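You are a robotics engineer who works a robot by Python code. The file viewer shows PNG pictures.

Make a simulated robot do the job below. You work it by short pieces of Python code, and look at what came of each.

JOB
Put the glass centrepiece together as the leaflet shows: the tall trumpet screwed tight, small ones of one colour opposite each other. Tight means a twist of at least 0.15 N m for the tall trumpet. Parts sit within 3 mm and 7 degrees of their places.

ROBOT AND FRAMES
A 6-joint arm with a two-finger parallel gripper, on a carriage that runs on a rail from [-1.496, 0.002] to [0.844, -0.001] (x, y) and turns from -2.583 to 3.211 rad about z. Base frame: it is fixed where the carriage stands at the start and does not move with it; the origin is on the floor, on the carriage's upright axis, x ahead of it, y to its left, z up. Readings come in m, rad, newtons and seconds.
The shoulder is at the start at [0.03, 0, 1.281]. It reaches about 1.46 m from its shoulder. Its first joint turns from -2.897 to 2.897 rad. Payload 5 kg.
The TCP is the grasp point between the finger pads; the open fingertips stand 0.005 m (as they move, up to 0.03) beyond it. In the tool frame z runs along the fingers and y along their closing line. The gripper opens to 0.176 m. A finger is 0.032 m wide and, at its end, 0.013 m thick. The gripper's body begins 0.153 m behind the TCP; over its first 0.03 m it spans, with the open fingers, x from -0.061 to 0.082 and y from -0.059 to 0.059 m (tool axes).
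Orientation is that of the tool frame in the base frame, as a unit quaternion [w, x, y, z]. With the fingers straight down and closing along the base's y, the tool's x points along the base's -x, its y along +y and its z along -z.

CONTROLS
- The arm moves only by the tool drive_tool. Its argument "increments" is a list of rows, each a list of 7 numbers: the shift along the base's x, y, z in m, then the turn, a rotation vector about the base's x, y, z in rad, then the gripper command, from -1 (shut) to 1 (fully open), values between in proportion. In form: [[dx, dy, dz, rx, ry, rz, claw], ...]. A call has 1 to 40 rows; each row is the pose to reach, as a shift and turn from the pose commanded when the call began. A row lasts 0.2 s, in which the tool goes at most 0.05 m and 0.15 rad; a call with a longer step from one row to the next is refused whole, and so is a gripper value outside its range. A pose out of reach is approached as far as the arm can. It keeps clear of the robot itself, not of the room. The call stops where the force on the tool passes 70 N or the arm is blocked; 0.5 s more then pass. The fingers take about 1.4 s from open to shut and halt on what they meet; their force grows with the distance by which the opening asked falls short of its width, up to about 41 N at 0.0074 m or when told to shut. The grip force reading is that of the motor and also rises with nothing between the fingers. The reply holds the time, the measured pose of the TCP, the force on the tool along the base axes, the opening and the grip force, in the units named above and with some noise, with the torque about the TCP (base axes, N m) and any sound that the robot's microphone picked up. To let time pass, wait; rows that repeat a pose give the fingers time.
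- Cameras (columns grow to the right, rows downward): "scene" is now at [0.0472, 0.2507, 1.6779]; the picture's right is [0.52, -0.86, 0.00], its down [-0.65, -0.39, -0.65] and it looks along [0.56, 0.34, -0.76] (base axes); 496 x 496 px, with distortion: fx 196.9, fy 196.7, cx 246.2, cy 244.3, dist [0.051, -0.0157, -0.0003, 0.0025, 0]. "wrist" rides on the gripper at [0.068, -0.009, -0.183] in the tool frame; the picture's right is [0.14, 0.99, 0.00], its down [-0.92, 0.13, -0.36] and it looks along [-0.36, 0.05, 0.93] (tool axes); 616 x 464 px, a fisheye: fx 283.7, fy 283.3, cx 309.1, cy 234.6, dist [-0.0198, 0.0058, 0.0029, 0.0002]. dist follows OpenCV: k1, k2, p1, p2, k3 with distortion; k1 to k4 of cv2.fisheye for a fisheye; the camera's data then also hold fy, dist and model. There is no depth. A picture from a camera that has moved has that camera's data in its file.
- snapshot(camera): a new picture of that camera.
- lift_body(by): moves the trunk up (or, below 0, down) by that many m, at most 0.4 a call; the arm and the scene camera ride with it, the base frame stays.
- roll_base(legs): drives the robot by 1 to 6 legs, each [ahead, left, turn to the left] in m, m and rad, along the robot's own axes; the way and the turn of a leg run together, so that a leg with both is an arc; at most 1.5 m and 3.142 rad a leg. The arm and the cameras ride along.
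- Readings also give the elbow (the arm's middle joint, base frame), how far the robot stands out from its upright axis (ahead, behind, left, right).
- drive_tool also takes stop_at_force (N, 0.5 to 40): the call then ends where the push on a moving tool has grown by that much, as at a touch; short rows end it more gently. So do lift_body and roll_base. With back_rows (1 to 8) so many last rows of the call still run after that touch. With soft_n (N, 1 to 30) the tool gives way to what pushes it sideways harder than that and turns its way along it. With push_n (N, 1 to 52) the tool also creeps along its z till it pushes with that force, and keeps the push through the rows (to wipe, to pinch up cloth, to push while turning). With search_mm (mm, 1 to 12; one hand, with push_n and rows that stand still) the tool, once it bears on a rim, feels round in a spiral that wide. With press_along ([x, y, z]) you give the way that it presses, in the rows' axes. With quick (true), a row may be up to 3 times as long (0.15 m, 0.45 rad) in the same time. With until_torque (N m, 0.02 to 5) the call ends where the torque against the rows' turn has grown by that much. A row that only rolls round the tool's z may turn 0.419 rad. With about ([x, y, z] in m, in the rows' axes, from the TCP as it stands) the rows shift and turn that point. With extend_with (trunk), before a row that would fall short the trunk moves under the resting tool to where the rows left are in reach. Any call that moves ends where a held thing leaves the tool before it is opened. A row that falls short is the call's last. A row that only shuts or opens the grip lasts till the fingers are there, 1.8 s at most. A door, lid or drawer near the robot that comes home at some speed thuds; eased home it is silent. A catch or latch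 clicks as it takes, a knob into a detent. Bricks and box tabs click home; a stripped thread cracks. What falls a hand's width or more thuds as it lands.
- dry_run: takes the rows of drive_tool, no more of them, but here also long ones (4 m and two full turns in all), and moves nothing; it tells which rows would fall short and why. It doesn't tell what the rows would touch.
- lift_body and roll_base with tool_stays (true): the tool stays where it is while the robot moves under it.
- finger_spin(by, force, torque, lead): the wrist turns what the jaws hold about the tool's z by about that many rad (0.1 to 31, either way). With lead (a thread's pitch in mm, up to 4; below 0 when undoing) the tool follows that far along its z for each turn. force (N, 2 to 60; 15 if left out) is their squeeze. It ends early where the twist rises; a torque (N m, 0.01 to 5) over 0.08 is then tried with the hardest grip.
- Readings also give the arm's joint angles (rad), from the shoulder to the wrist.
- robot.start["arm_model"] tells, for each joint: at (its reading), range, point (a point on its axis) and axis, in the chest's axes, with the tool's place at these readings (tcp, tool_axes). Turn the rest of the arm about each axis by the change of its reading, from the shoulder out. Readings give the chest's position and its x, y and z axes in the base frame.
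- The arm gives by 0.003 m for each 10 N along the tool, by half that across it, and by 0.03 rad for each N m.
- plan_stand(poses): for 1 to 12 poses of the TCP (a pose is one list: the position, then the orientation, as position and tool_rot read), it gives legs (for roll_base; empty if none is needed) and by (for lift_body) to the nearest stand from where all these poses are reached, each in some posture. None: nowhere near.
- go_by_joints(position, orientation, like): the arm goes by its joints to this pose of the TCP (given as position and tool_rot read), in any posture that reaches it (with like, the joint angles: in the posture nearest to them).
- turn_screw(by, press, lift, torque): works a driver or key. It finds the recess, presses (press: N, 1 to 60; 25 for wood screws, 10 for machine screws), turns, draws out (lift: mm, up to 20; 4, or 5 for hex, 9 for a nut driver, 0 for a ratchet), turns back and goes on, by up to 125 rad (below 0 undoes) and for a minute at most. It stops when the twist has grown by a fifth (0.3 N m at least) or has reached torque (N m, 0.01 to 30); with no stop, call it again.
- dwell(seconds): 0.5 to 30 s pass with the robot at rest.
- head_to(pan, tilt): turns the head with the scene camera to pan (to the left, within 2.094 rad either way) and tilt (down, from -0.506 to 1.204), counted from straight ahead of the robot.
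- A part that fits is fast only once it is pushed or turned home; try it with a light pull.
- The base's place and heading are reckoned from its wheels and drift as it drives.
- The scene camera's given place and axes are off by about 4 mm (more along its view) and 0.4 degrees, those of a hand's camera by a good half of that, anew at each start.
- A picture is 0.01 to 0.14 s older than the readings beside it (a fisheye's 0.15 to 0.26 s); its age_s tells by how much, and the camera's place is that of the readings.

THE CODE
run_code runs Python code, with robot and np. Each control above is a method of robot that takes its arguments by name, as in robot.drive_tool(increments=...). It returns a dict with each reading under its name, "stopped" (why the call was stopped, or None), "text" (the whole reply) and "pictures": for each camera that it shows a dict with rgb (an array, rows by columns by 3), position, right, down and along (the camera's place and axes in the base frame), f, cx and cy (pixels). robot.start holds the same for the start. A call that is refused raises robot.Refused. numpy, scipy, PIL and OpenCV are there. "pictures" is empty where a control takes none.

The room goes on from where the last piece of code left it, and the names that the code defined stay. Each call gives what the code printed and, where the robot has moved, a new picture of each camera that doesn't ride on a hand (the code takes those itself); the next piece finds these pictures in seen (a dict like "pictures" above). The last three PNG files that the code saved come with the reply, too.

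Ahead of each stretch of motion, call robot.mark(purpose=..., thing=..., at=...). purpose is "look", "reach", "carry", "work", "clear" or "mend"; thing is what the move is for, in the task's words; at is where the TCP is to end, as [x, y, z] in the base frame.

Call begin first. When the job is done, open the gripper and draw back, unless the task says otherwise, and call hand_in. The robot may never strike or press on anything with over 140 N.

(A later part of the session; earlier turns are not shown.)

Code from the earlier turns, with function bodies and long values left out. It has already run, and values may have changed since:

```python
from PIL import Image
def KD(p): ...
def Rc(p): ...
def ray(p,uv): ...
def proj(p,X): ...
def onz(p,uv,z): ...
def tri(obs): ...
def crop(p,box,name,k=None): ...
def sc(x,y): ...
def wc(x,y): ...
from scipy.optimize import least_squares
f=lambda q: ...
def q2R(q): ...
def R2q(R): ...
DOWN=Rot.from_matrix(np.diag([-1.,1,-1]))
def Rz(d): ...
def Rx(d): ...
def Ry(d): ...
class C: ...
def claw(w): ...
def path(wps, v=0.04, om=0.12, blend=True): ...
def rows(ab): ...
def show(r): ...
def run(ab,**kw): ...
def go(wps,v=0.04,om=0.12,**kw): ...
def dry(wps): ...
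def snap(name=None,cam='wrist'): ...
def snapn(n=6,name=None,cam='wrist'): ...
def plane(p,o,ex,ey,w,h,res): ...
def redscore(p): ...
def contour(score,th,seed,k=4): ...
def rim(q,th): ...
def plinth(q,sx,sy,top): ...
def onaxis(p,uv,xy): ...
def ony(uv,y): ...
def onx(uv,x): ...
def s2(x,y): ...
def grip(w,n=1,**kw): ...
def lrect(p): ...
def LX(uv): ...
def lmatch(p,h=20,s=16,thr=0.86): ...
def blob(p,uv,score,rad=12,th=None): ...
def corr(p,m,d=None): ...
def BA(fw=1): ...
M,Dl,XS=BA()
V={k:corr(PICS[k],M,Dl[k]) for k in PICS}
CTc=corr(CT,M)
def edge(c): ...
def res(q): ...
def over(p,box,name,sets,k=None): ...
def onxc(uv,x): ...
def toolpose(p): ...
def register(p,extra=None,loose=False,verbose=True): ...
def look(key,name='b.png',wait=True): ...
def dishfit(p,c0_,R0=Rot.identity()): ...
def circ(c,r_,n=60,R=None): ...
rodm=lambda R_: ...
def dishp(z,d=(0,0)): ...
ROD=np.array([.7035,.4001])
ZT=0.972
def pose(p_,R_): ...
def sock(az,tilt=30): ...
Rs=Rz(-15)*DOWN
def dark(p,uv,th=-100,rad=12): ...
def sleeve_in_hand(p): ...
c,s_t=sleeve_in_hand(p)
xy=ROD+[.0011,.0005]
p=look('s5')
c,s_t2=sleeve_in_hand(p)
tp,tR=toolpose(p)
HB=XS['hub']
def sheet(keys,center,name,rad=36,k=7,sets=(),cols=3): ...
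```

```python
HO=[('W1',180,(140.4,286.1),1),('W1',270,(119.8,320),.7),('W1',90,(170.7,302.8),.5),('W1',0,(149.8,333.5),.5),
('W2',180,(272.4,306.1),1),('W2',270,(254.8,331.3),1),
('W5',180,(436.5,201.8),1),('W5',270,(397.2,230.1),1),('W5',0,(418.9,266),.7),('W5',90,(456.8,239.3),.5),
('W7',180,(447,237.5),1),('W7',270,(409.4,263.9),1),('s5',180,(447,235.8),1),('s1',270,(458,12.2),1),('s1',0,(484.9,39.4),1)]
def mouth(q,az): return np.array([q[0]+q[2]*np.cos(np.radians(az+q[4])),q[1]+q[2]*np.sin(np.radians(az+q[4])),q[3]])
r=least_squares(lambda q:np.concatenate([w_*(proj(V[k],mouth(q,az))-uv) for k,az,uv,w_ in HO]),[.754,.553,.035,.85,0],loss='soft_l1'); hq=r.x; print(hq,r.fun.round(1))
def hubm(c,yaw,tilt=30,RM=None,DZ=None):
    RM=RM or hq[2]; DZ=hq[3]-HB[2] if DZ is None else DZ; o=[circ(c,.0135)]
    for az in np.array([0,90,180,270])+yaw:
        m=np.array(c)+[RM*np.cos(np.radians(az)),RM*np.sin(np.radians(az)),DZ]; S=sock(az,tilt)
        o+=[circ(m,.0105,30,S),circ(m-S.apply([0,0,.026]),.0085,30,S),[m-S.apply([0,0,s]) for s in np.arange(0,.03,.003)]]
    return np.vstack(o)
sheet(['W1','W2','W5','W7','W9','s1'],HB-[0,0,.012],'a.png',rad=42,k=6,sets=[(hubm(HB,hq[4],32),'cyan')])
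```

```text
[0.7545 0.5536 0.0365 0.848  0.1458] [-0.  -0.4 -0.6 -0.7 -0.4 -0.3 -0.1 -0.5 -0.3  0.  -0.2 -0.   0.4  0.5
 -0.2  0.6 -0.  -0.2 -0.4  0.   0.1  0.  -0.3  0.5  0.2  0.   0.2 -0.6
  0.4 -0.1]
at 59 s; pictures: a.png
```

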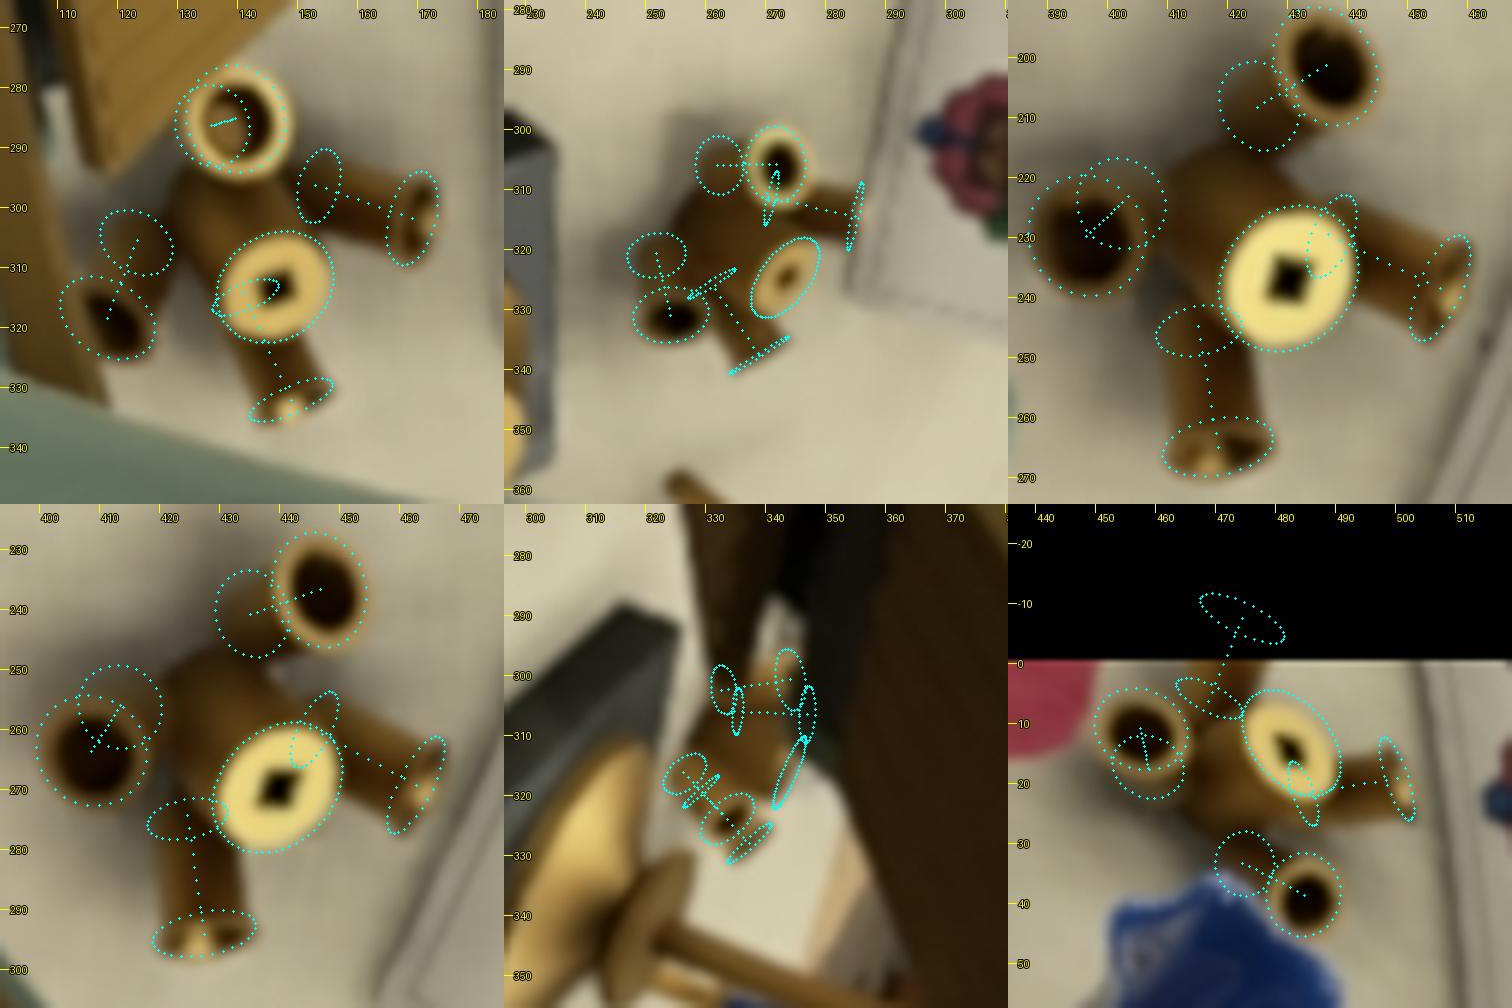

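```python
C.R=DOWN
robot.mark(purpose='clear',thing='brass sleeve',at=[*ROD,1.03])
r=grip(0.042)
R90=Rz(90.1)*DOWN; HC=np.array([.7542,.5533])
robot.mark(purpose='reach',thing='four-socket hub',at=[*HC,0.857])
r=go([((*ROD,1.03),DOWN,0.06),((*HC,1.02),R90,0.104),((*HC,0.99),R90,0.104)],v=0.035,om=0.14)
p=look('h1')
over(p,(250,130,380,260),'a.png',[(hubm([*HC,HB[2]],hq[4],33),'cyan')])
```

```text
t 59.3 stop None p [0.7042, 0.4014, 0.9275] q [0.001, -0.002, 1.0, -0.001] F [0.7, -0.6, -0.3] T [0.01, 0.01, 0.0] w 0.0421 ff 0.0 J [-0.538, 0.883, 0.0, 1.787, -0.002, 0.471, 0.536] chest [-0.0002, 0.0001, 1.2816]
   > mean force: [0.23, -0.2, -0.13]
   > joints allow a turn about the tool's z of: [2.443, -3.491]
t 63.3 stop None p [0.7539, 0.5534, 0.9892] q [-0.001, -0.707, 0.708, -0.001] F [0.4, -0.6, 0.1] T [0.0, 0.01, -0.02] w 0.1041 ff 0.0 J [-0.653, 0.941, 0.0, 1.429, -0.005, 0.773, -0.913] chest [-0.0002, -0.0001, 1.2816]
   > joints allow a turn about the tool's z of: [3.84, -2.094]
t 63.8 stop None p [0.7538, 0.5529, 0.9886] q [0.002, -0.706, 0.708, -0.001] F [0.2, 0.8, -0.4] T [0.0, 0.02, 0.02] w 0.1041 ff 0.1 J [-0.653, 0.939, 0.0, 1.433, -0.003, 0.768, -0.913] chest [-0.0002, 0.0001, 1.2816]
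   > mean force: [0.08, -0.09, 0.07]
reg 7 [-1.1 -0.4 -0.4 -0.8  0.1  1.4] rms 0.13
tool [0.753  0.5532 0.989 ] minus cmd [-1.2025 -0.1075 -0.9584] rot err mrad [-0.5924 -3.29   -4.8312]
at 64 s; pictures: scene, b.png, a.png
```

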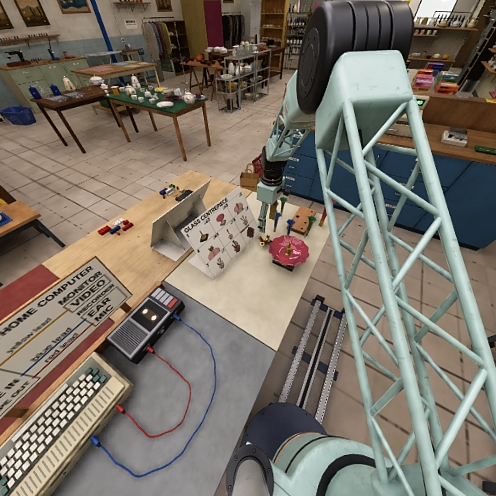

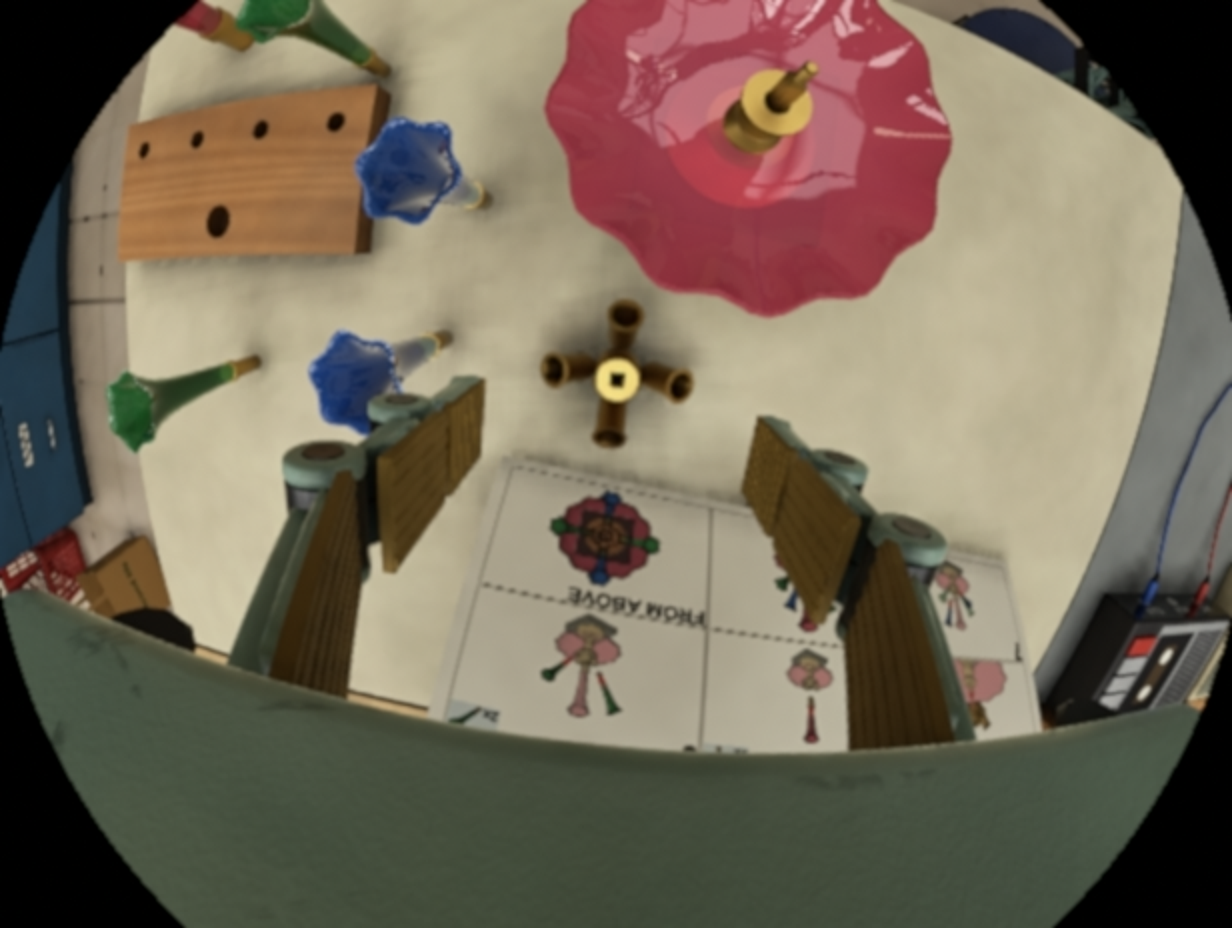

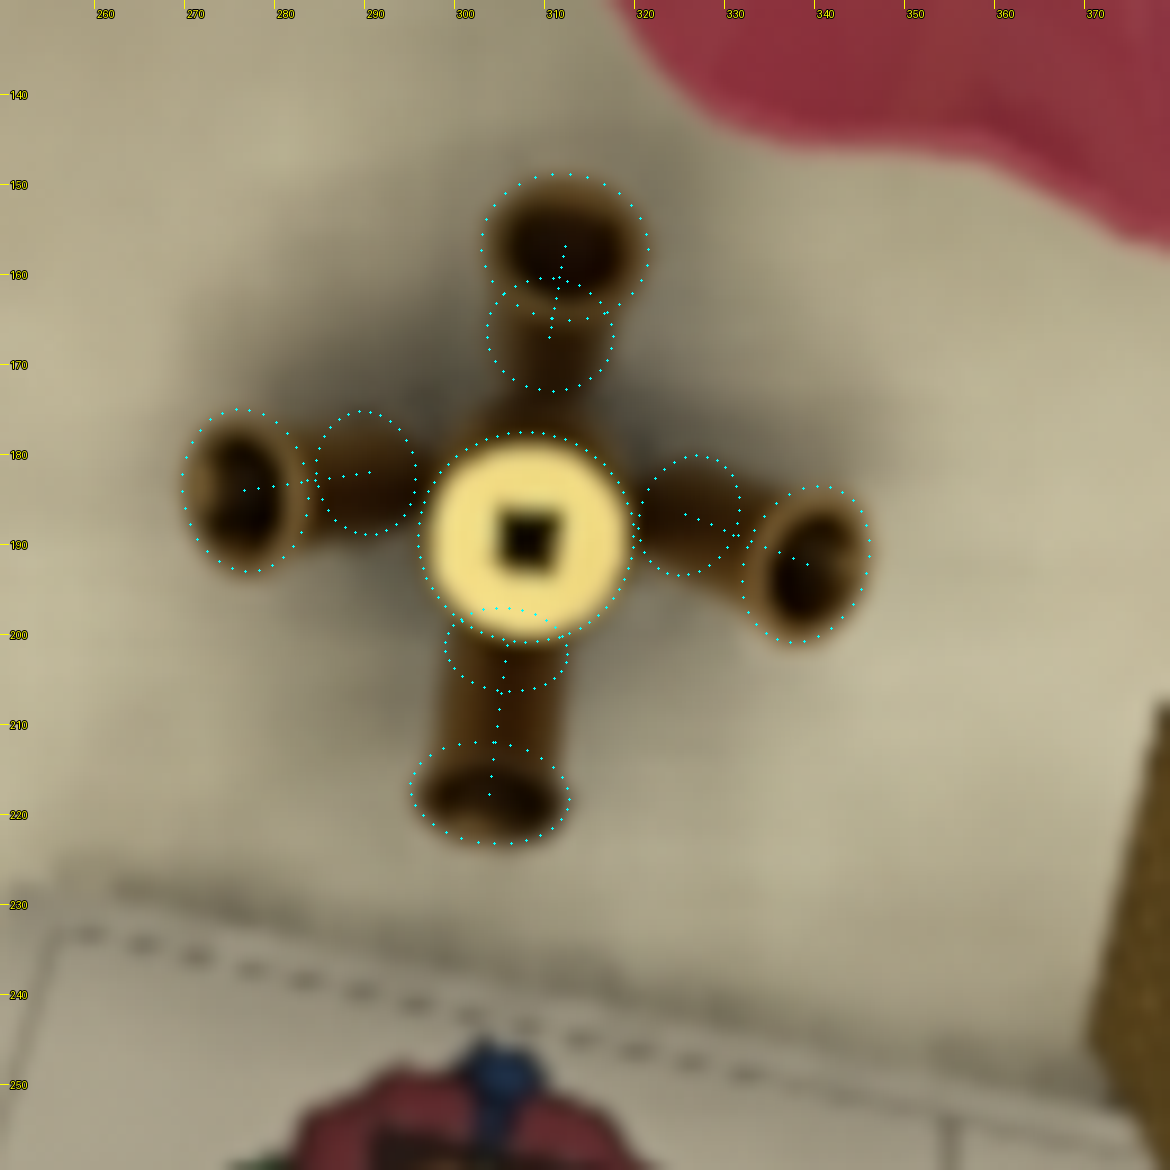

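```python
def bluescore(p): a=p['rgb'].astype(float); return a[...,2]-a[...,0]
c=contour(bluescore(p),0,(165,190)); X=onz(p,c,.952); print('bell x range (incl. stem)',X[:,0].min(),X[:,0].max(), onz(p,(176,191),.952))
for uv in[(141,232),(183.5,203)]: print(onxc(uv,.016),onxc(uv,.013))
print('rod tip',proj(p,[*ROD,ZT]),'sleeve top',onaxis(p,(388,50.5),ROD))
print(onz(p,dark(p,(308,189.5),-130)[0],HB[2]))
over(p,(340,10,440,100),'a.png',[(circ([*ROD,ZT],.003),'cyan'),(circ([*ROD,.9225],.0155),'cyan'),(circ([*ROD,.8755],.0155),'cyan')])
```

```text
bell x range (incl. stem) 0.8434349702549522 0.8903741425238759 [0.8671 0.547  0.952 ]
[ 0.016  -0.0782 -0.0754] [ 0.013  -0.0824 -0.0691]
[ 0.016  -0.0782 -0.0254] [ 0.013  -0.0824 -0.016 ]
rod tip [406.2462  32.1408] sleeve top [0.7031 0.4004 0.9186]
[0.7539 0.5535 0.8557]
at 64 s; pictures: a.png
```

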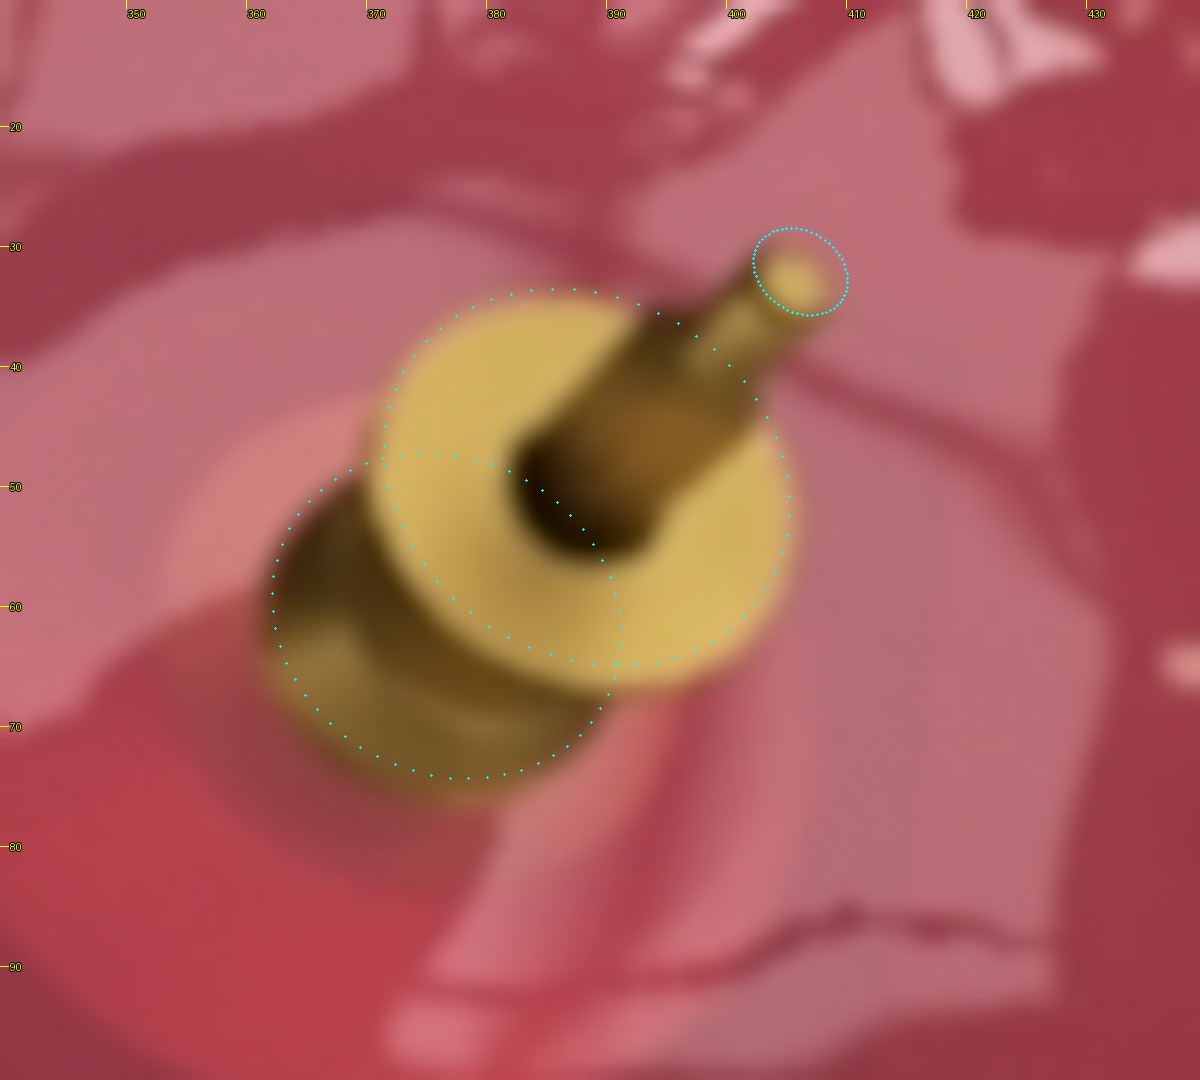

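```python
HC=np.array([.7541,.5535])
r=go([((HC[0]-.008,HC[1],0.98),R90,0.101),((HC[0]-.008,HC[1],0.895),R90,0.101),((*HC,0.876),R90,0.101),((*HC,0.856),R90,0.101)],v=0.013)
p=look('h2',wait=False)
c=dark(p,proj(p,[*HC,HB[2]]),-100)[0]; print(c,onz(p,c,HB[2]),onz(CTc,c,0.0))
over(p,(225,150,395,300),'a.png',[(hubm([*HC,HB[2]],hq[4],33),'cyan')])
```

```text
t 66.8 stop None p [0.7538, 0.5518, 0.8557] q [0.001, -0.706, 0.708, -0.002] F [0.3, 0.1, -0.3] T [0.03, 0.0, -0.03] w 0.1008 ff 0.1 J [-0.653, 1.089, 0.0, 1.421, -0.005, 0.63, -0.911] chest [-0.0003, 0.0, 1.2817]
   > joints allow a turn about the tool's z of: [3.84, -2.094]
no registration
tool [0.7544 0.5537 0.856 ] minus cmd [0.3384 0.1547 0.0319] rot err mrad [ 0.6028 -1.0422 -6.8509]
[307.0169 230.0365] [0.7551 0.554  0.8557] [-0.0003 -0.0006  0.    ]
at 67 s; pictures: scene, b.png, a.png
```

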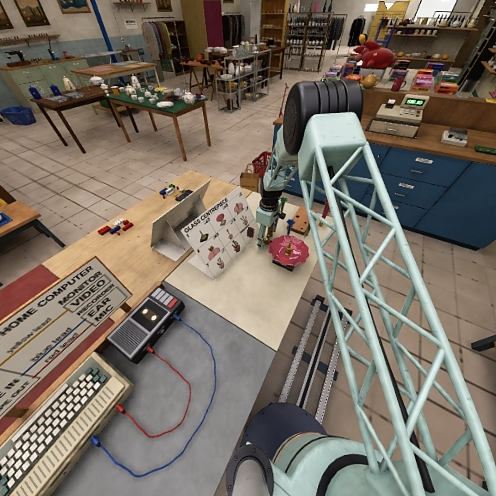

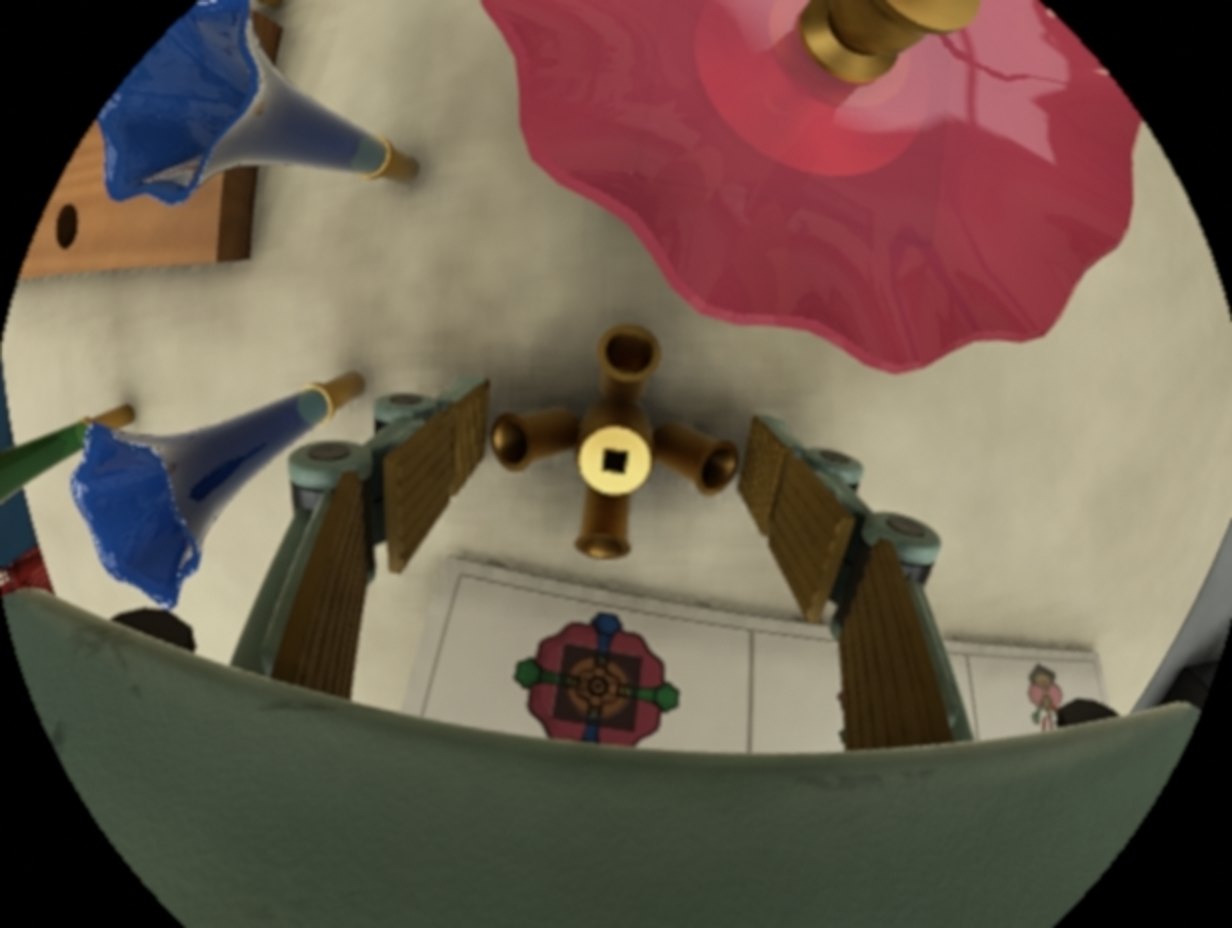

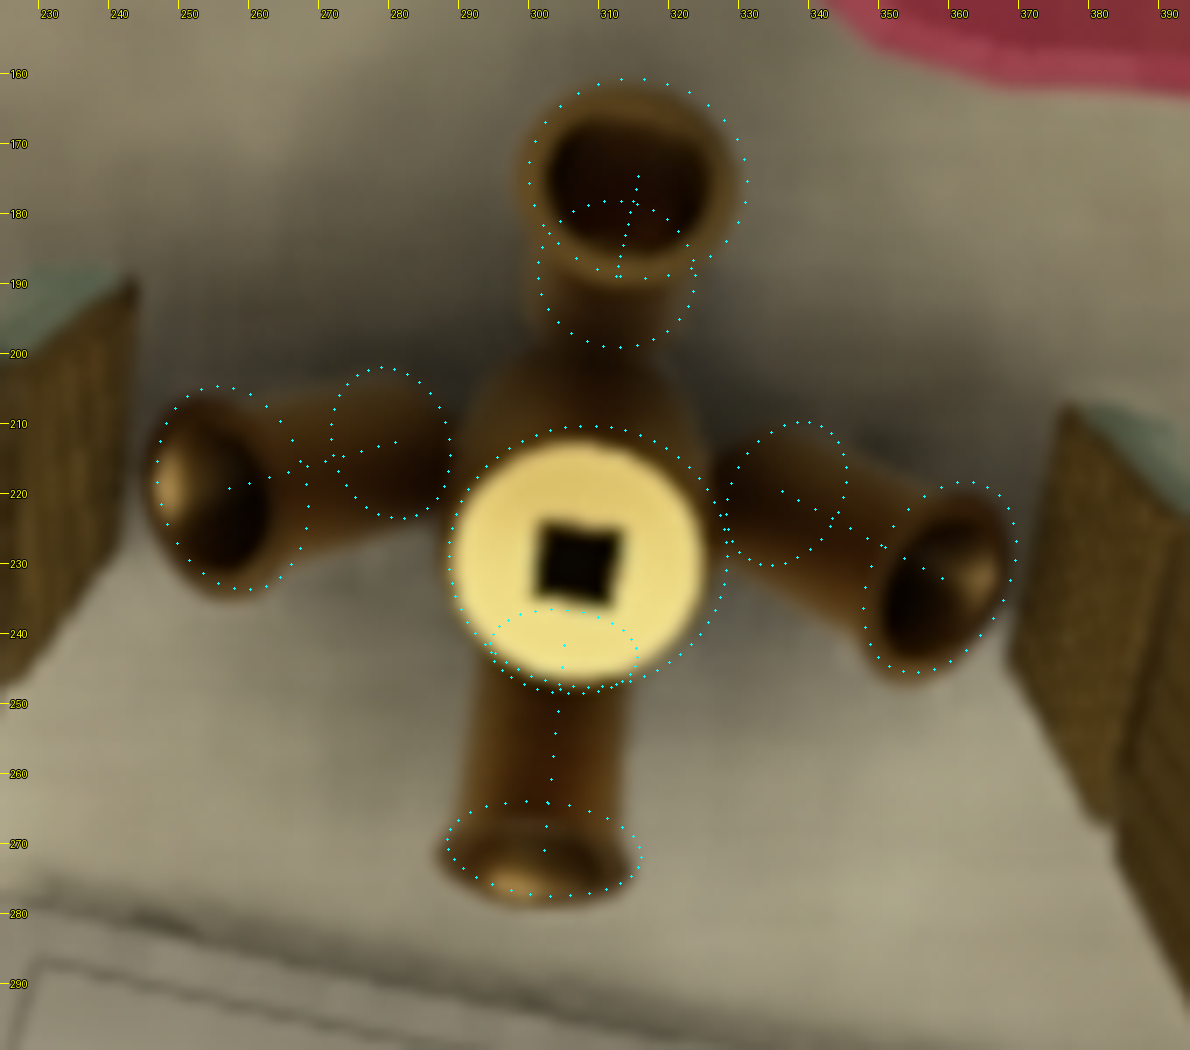

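```python
r=grip(0.084)
p=look('h3',wait=False)
c=dark(p,(307,230),-100)[0]; print(c,onz(CTc,c,0.0))
crop(p,(225,150,395,300),'a.png')
```

```text
t 67.6 stop None p [0.7538, 0.5519, 0.8559] q [0.001, -0.706, 0.708, -0.001] F [0.0, 1.3, -1.1] T [-0.02, -0.02, -0.02] w 0.0908 ff 32.0 J [-0.653, 1.089, 0.0, 1.421, -0.003, 0.63, -0.913] chest [-0.0002, 0.0001, 1.2816]
   > mean force: [-0.21, 0.06, 0.21]
   > joints allow a turn about the tool's z of: [3.84, -2.094]
no registration
tool [0.7544 0.5537 0.8563] minus cmd [0.3228 0.2217 0.2622] rot err mrad [ 0.9743 -0.4677 -6.6938]
[307.6967 229.6571] [ 0.0001 -0.0002  0.    ]
at 68 s; pictures: scene, b.png, a.png
```

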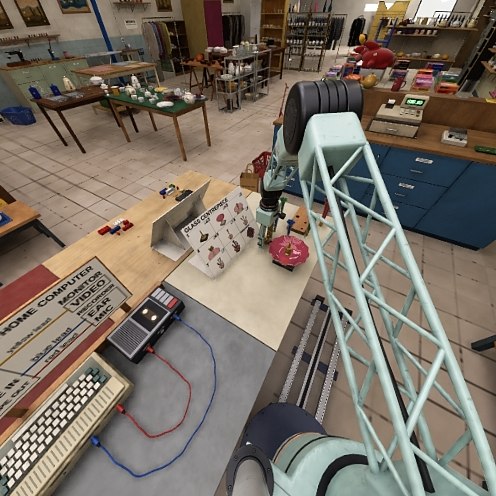

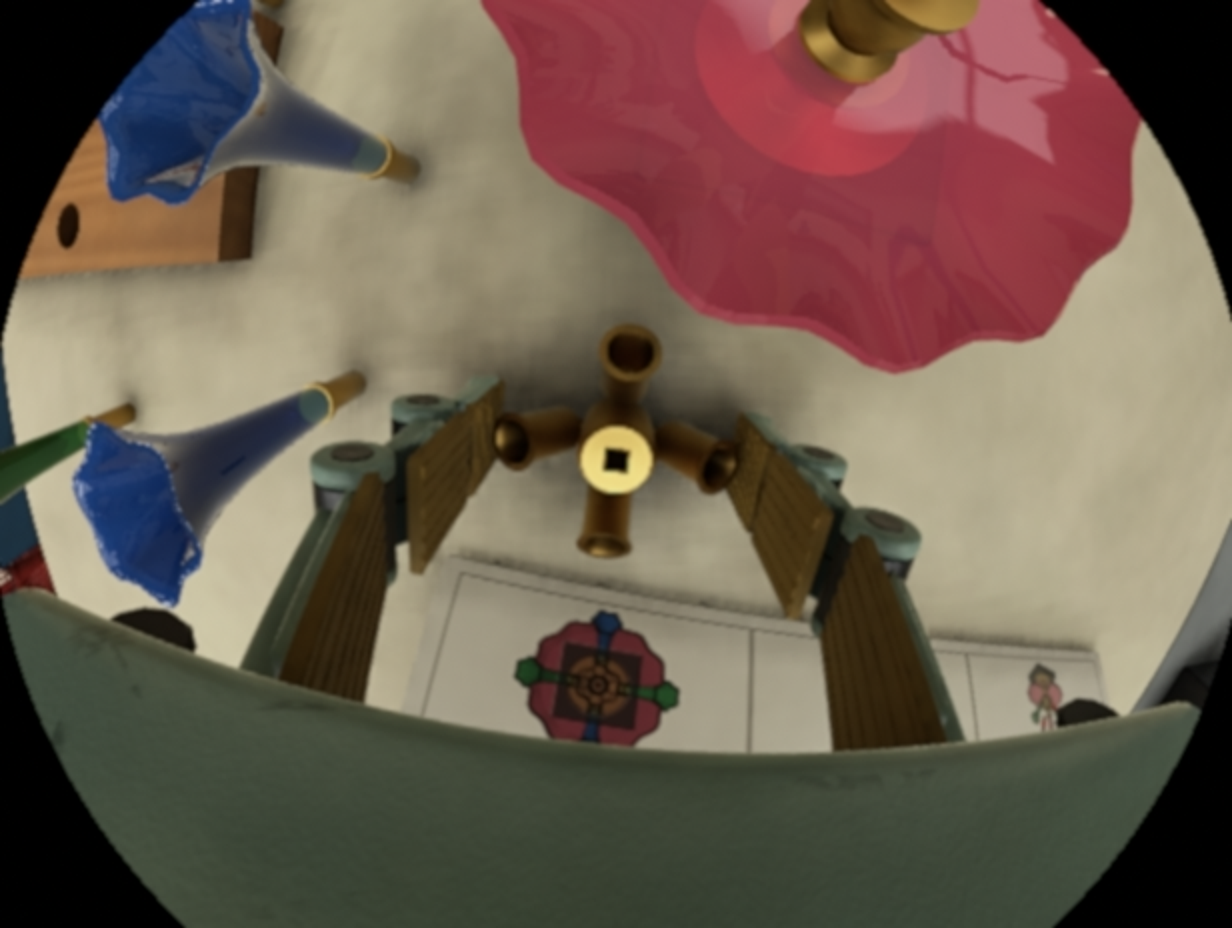

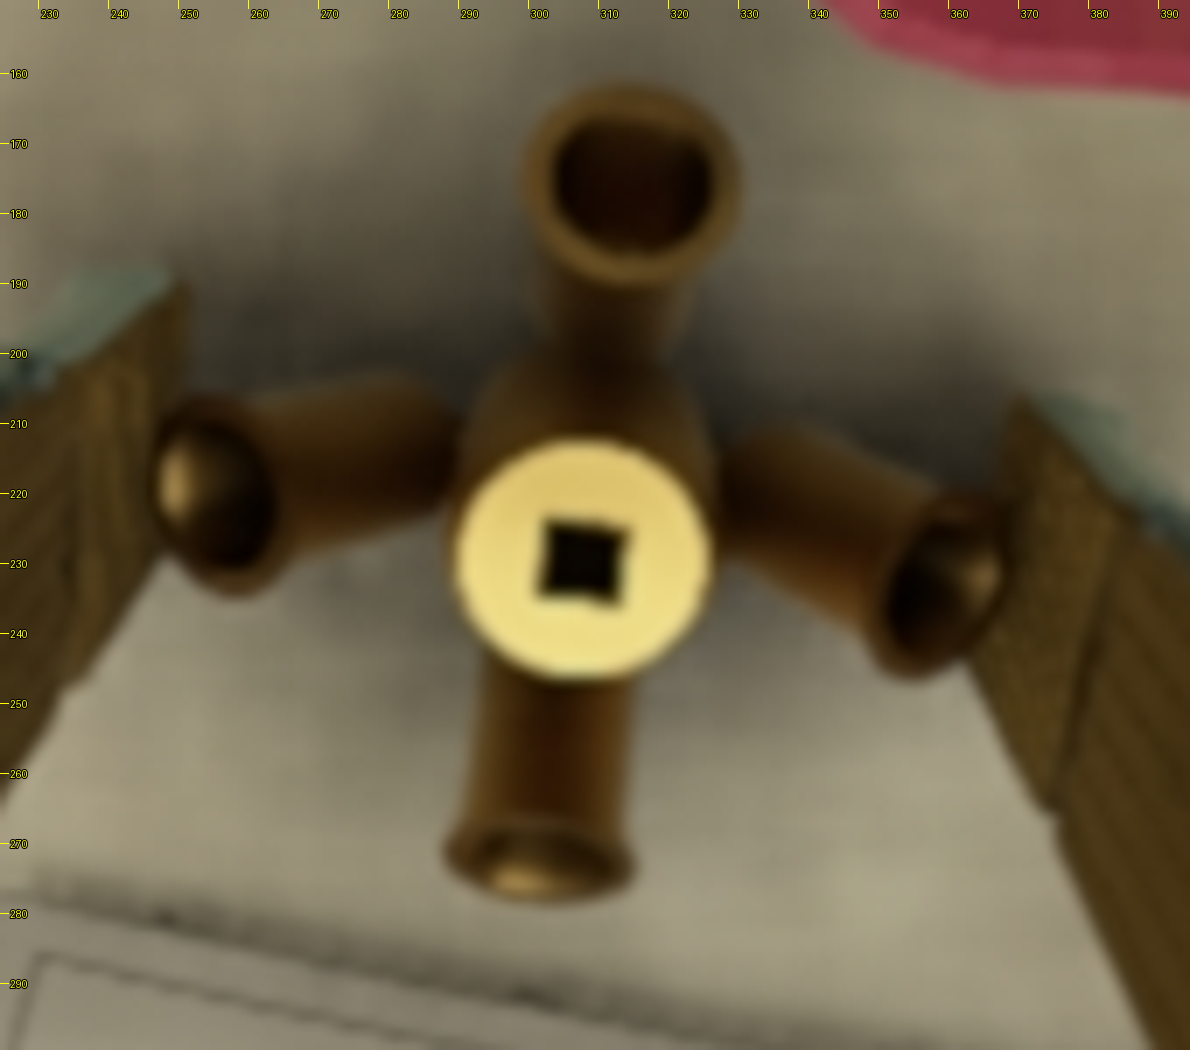

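```python
Rh=Rz(-0.7)*DOWN
robot.mark(purpose='carry',thing='four-socket hub',at=[*ROD,0.957])
r=go([((HC[0]-.004,HC[1]+.003,1.01),R90,None),((*ROD,1.04),Rh,None),((ROD[0]+.0005,ROD[1],1.014),Rh,None)],v=0.025,om=0.14)
p=look('h4')
def hubin(p):
    c=dark(p,(307,230),-100)[0]; ms=[dark(p,uv,-45,rad=18) for uv in[(314.5,176),(256,219),(358,232)]]
    return c,onz(CTc,c,0.0),ms
print(hubin(V['h3'])); print(hubin(p)); tp,tR=toolpose(p)
over(p,(225,130,395,300),'a.png',[(hubm(tp,-.3,33),'cyan'),(circ([*ROD,.9222],.016),'lime')])
```

```text
t 72.3 stop None p [0.7043, 0.3967, 1.0122] q [0.0, 0.004, 1.0, 0.0] F [0.4, -0.3, -1.8] T [0.02, -0.03, -0.02] w 0.0908 ff 31.5 J [-0.532, 0.775, 0.0, 1.782, -0.002, 0.585, 0.543] chest [-0.0002, 0.0001, 1.2816]
   > joints allow a turn about the tool's z of: [2.443, -3.491]
t 72.8 stop None p [0.7043, 0.3969, 1.0124] q [0.0, 0.004, 1.0, 0.0] F [-1.0, 0.7, -1.6] T [-0.02, 0.01, -0.01] w 0.0908 ff 31.1 J [-0.532, 0.775, 0.0, 1.782, -0.002, 0.585, 0.541] chest [-0.0001, 0.0001, 1.2816]
   > mean force: [-0.27, 0.15, -1.35]
reg 13 [-1.1  0.5 -0.2  0.5  1.3  1. ] rms 0.07
tool [0.7052 0.3982 1.0125] minus cmd [ 1.1611 -1.9209 -1.4532] rot err mrad [ 1.165  -1.8493  4.1155]
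(array([307.6967, 229.6571]), array([ 0.0001, -0.0002,  0.    ]), [(array([314.904 , 176.2339]), 313.19444444444446), (array([258.4528, 219.2055]), 329.19444444444446), (array([364.466 , 232.4848]), 51.55555555555556)])
(array([307.8516, 229.3255]), array([ 0.0003, -0.0002,  0.    ]), [(array([319.5976, 174.9281]), 124.79166666666667), (array([257.9953, 218.4961]), 188.94444444444446), (array([364.4347, 231.9637]), 453.31944444444446)])
at 73 s; pictures: scene, b.png, a.png
```

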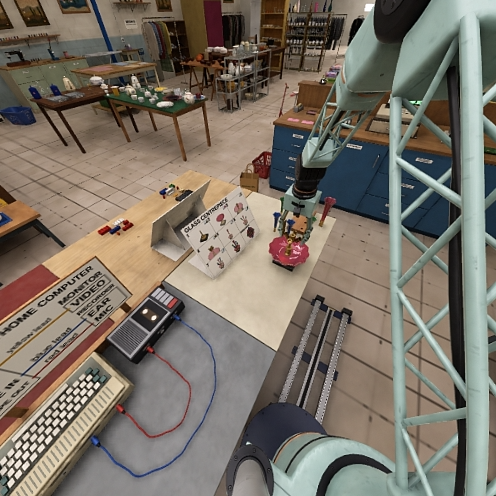

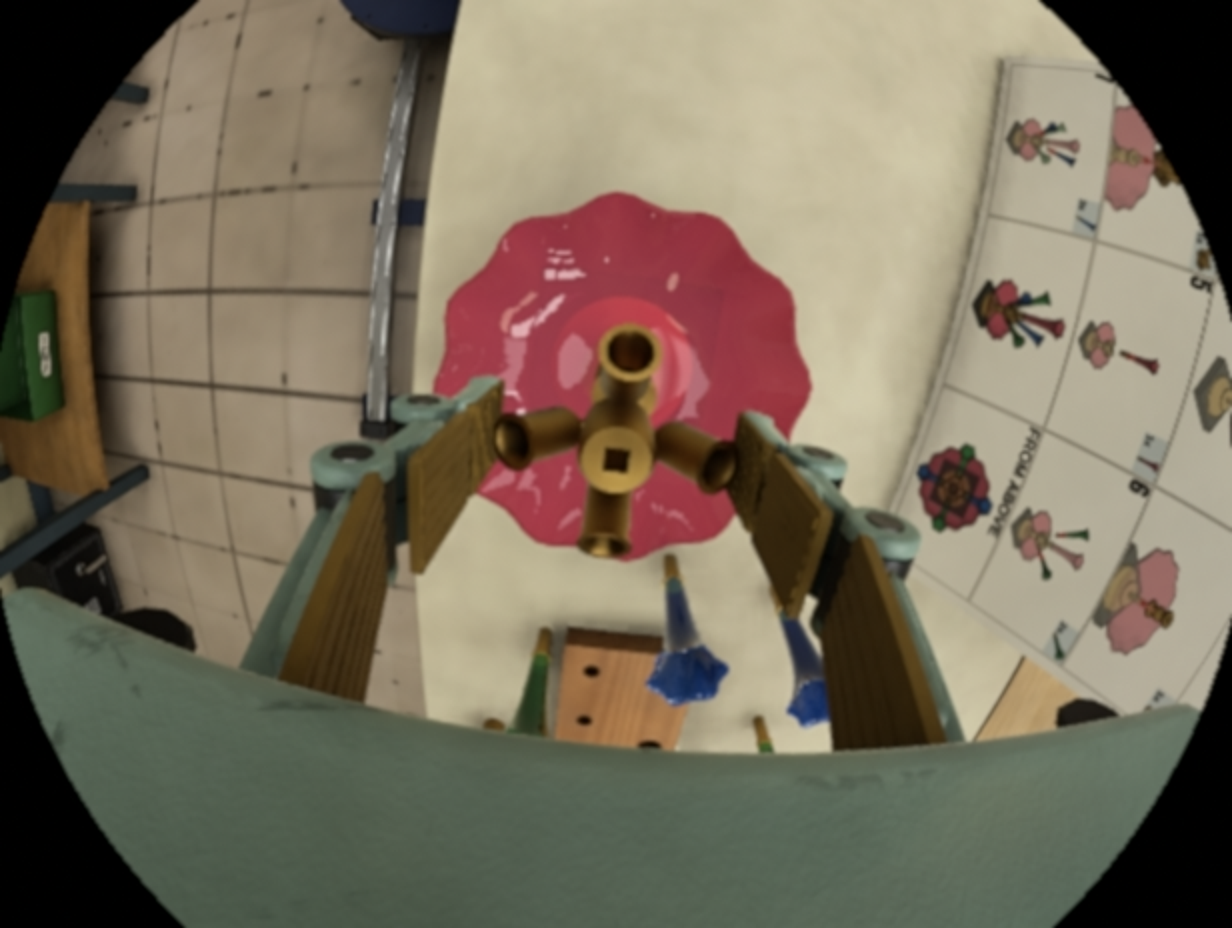

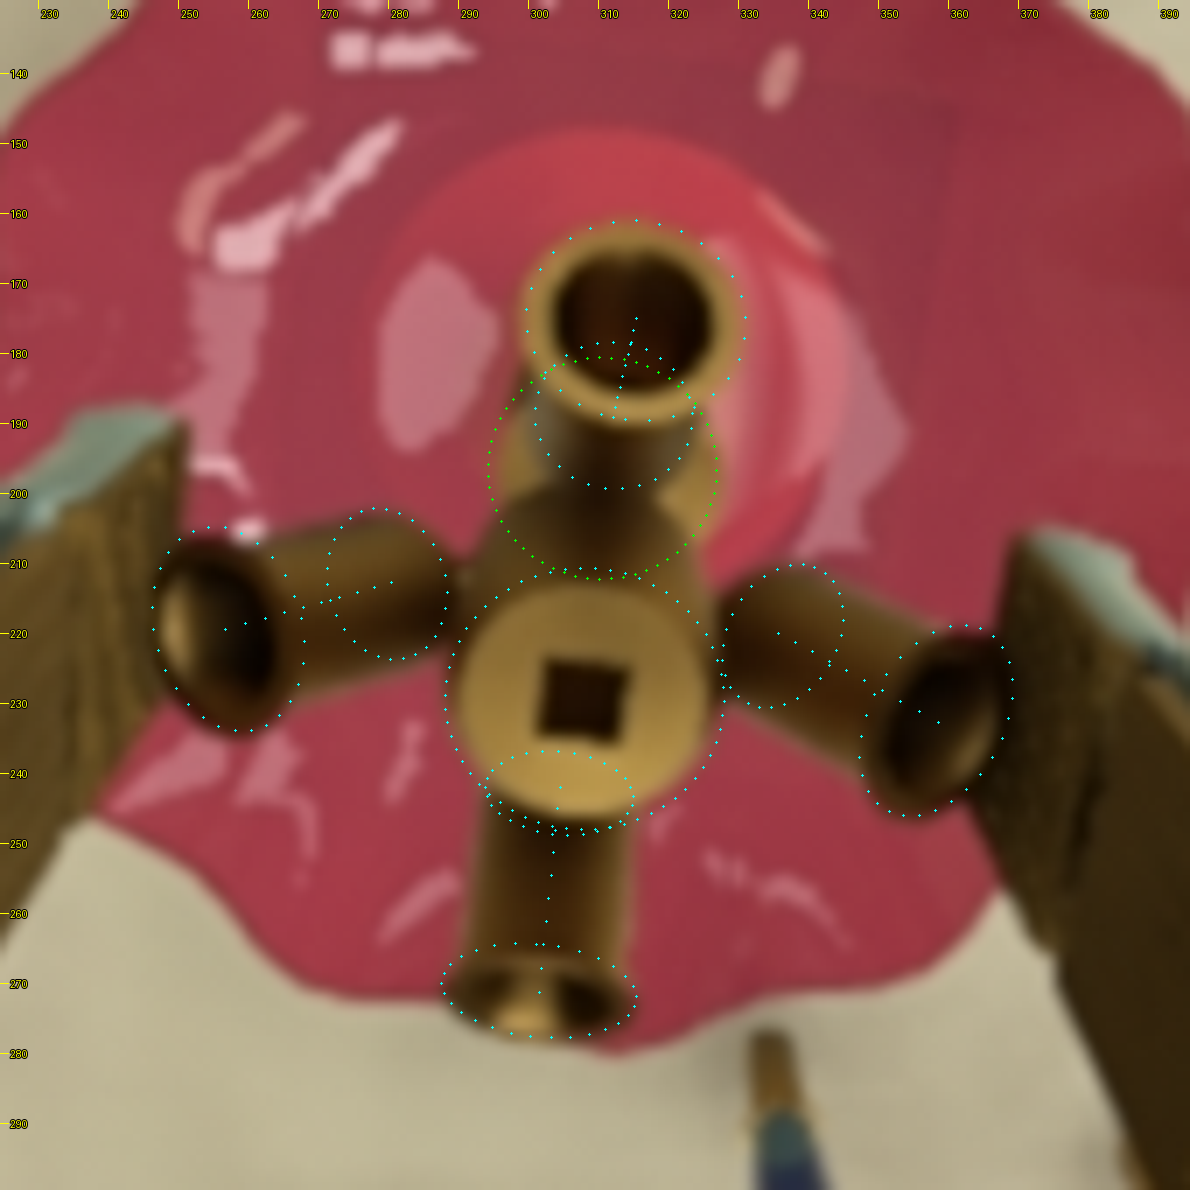

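```python
pp=C.p+[-.0015,.0018,-.0025]
r=run([(pp,Rh,C.w)])
p=look('h5',name=None); tp,tR=toolpose(p); print('bottom',tp+tR.apply([.0002,-.0002,.035]))
```

```text
t 73.3 stop None p [0.7042, 0.4011, 1.0106] q [0.0, 0.004, 1.0, -0.001] F [0.3, -0.2, -0.7] T [-0.05, -0.01, -0.02] w 0.0908 ff 31.2 J [-0.538, 0.777, 0.0, 1.782, -0.003, 0.583, 0.548] chest [-0.0002, 0.0003, 1.2816]
   > joints allow a turn about the tool's z of: [2.443, -3.491]
t 73.8 stop None p [0.7044, 0.4007, 1.0109] q [0.0, 0.004, 1.0, 0.0] F [0.1, -0.5, -1.1] T [-0.01, 0.01, 0.02] w 0.0908 ff 31.8 J [-0.538, 0.777, 0.0, 1.782, 0.0, 0.581, 0.545] chest [-0.0002, 0.0001, 1.2816]
   > mean force: [0.1, -0.52, -1.61]
reg 13 [-0.3 -0.4  0.2 -0.2  0.3  0.4] rms 0.06
tool [0.7036 0.4011 1.0105] minus cmd [ 1.054  -0.823  -1.0317] rot err mrad [ 1.8352 -1.6255  4.0862]
bottom [0.7034 0.4009 0.9755]
at 74 s; pictures: scene
```

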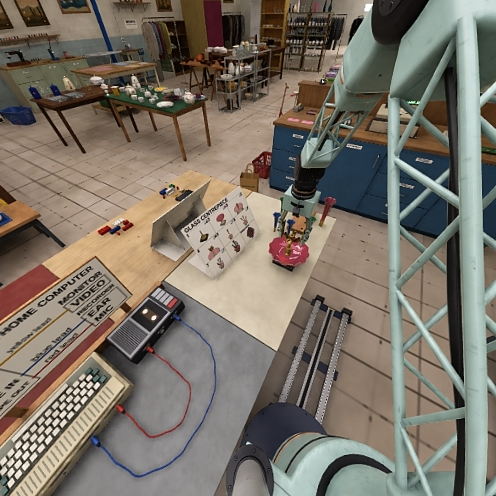

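```python
xy=C.p[:2]+[.0004,-.0012]
r=go([((*xy,1.007),Rh,None),((*xy,0.955),Rh,None)],v=0.003,stop_at_force=5)
p=look('h6'); tp,tR=toolpose(p); print('bottom',tp+tR.apply([.0002,-.0002,.035]))
over(p,(225,130,395,300),'a.png',[(hubm(tp,-.3,33),'cyan'),(circ([*ROD,ZT],.003),'lime')])
```

```text
t 78.2 stop stopped in row 20: the force on the tool changed by as much as was asked; the commanded pose now lies on the row's line, as far along as the tool got p [0.7028, 0.4015, 0.9609] q [0.0, 0.004, 1.0, 0.0] F [-0.5, -0.5, -1.5] T [0.0, -0.02, -0.03] w 0.0908 ff 31.3 J [-0.538, 0.84, 0.0, 1.789, -0.002, 0.513, 0.545] chest [-0.0002, 0.0001, 1.2816]
   > joints allow a turn about the tool's z of: [2.443, -3.491]
   > stopped in row 20: the force on the tool changed by as much as was asked; the commanded pose now lies on the row's line, as far along as the tool got
t 78.7 stop None p [0.7029, 0.4015, 0.9609] q [0.0, 0.004, 1.0, 0.0] F [0.9, -0.4, -1.8] T [0.0, 0.0, -0.03] w 0.0908 ff 31.9 J [-0.538, 0.84, 0.0, 1.789, -0.002, 0.513, 0.546] chest [-0.0002, 0.0001, 1.2816]
   > mean force: [0.09, -0.02, -1.27]
reg 9 [-0.5  0.7  0.6  1.4  0.8  0.3] rms 0.06
tool [0.7035 0.4006 0.9603] minus cmd [ 0.6503 -0.8796 -0.6489] rot err mrad [ 1.8845 -2.3471  0.4189]
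bottom [0.7033 0.4005 0.9253]
at 79 s; pictures: scene, b.png, a.png
```

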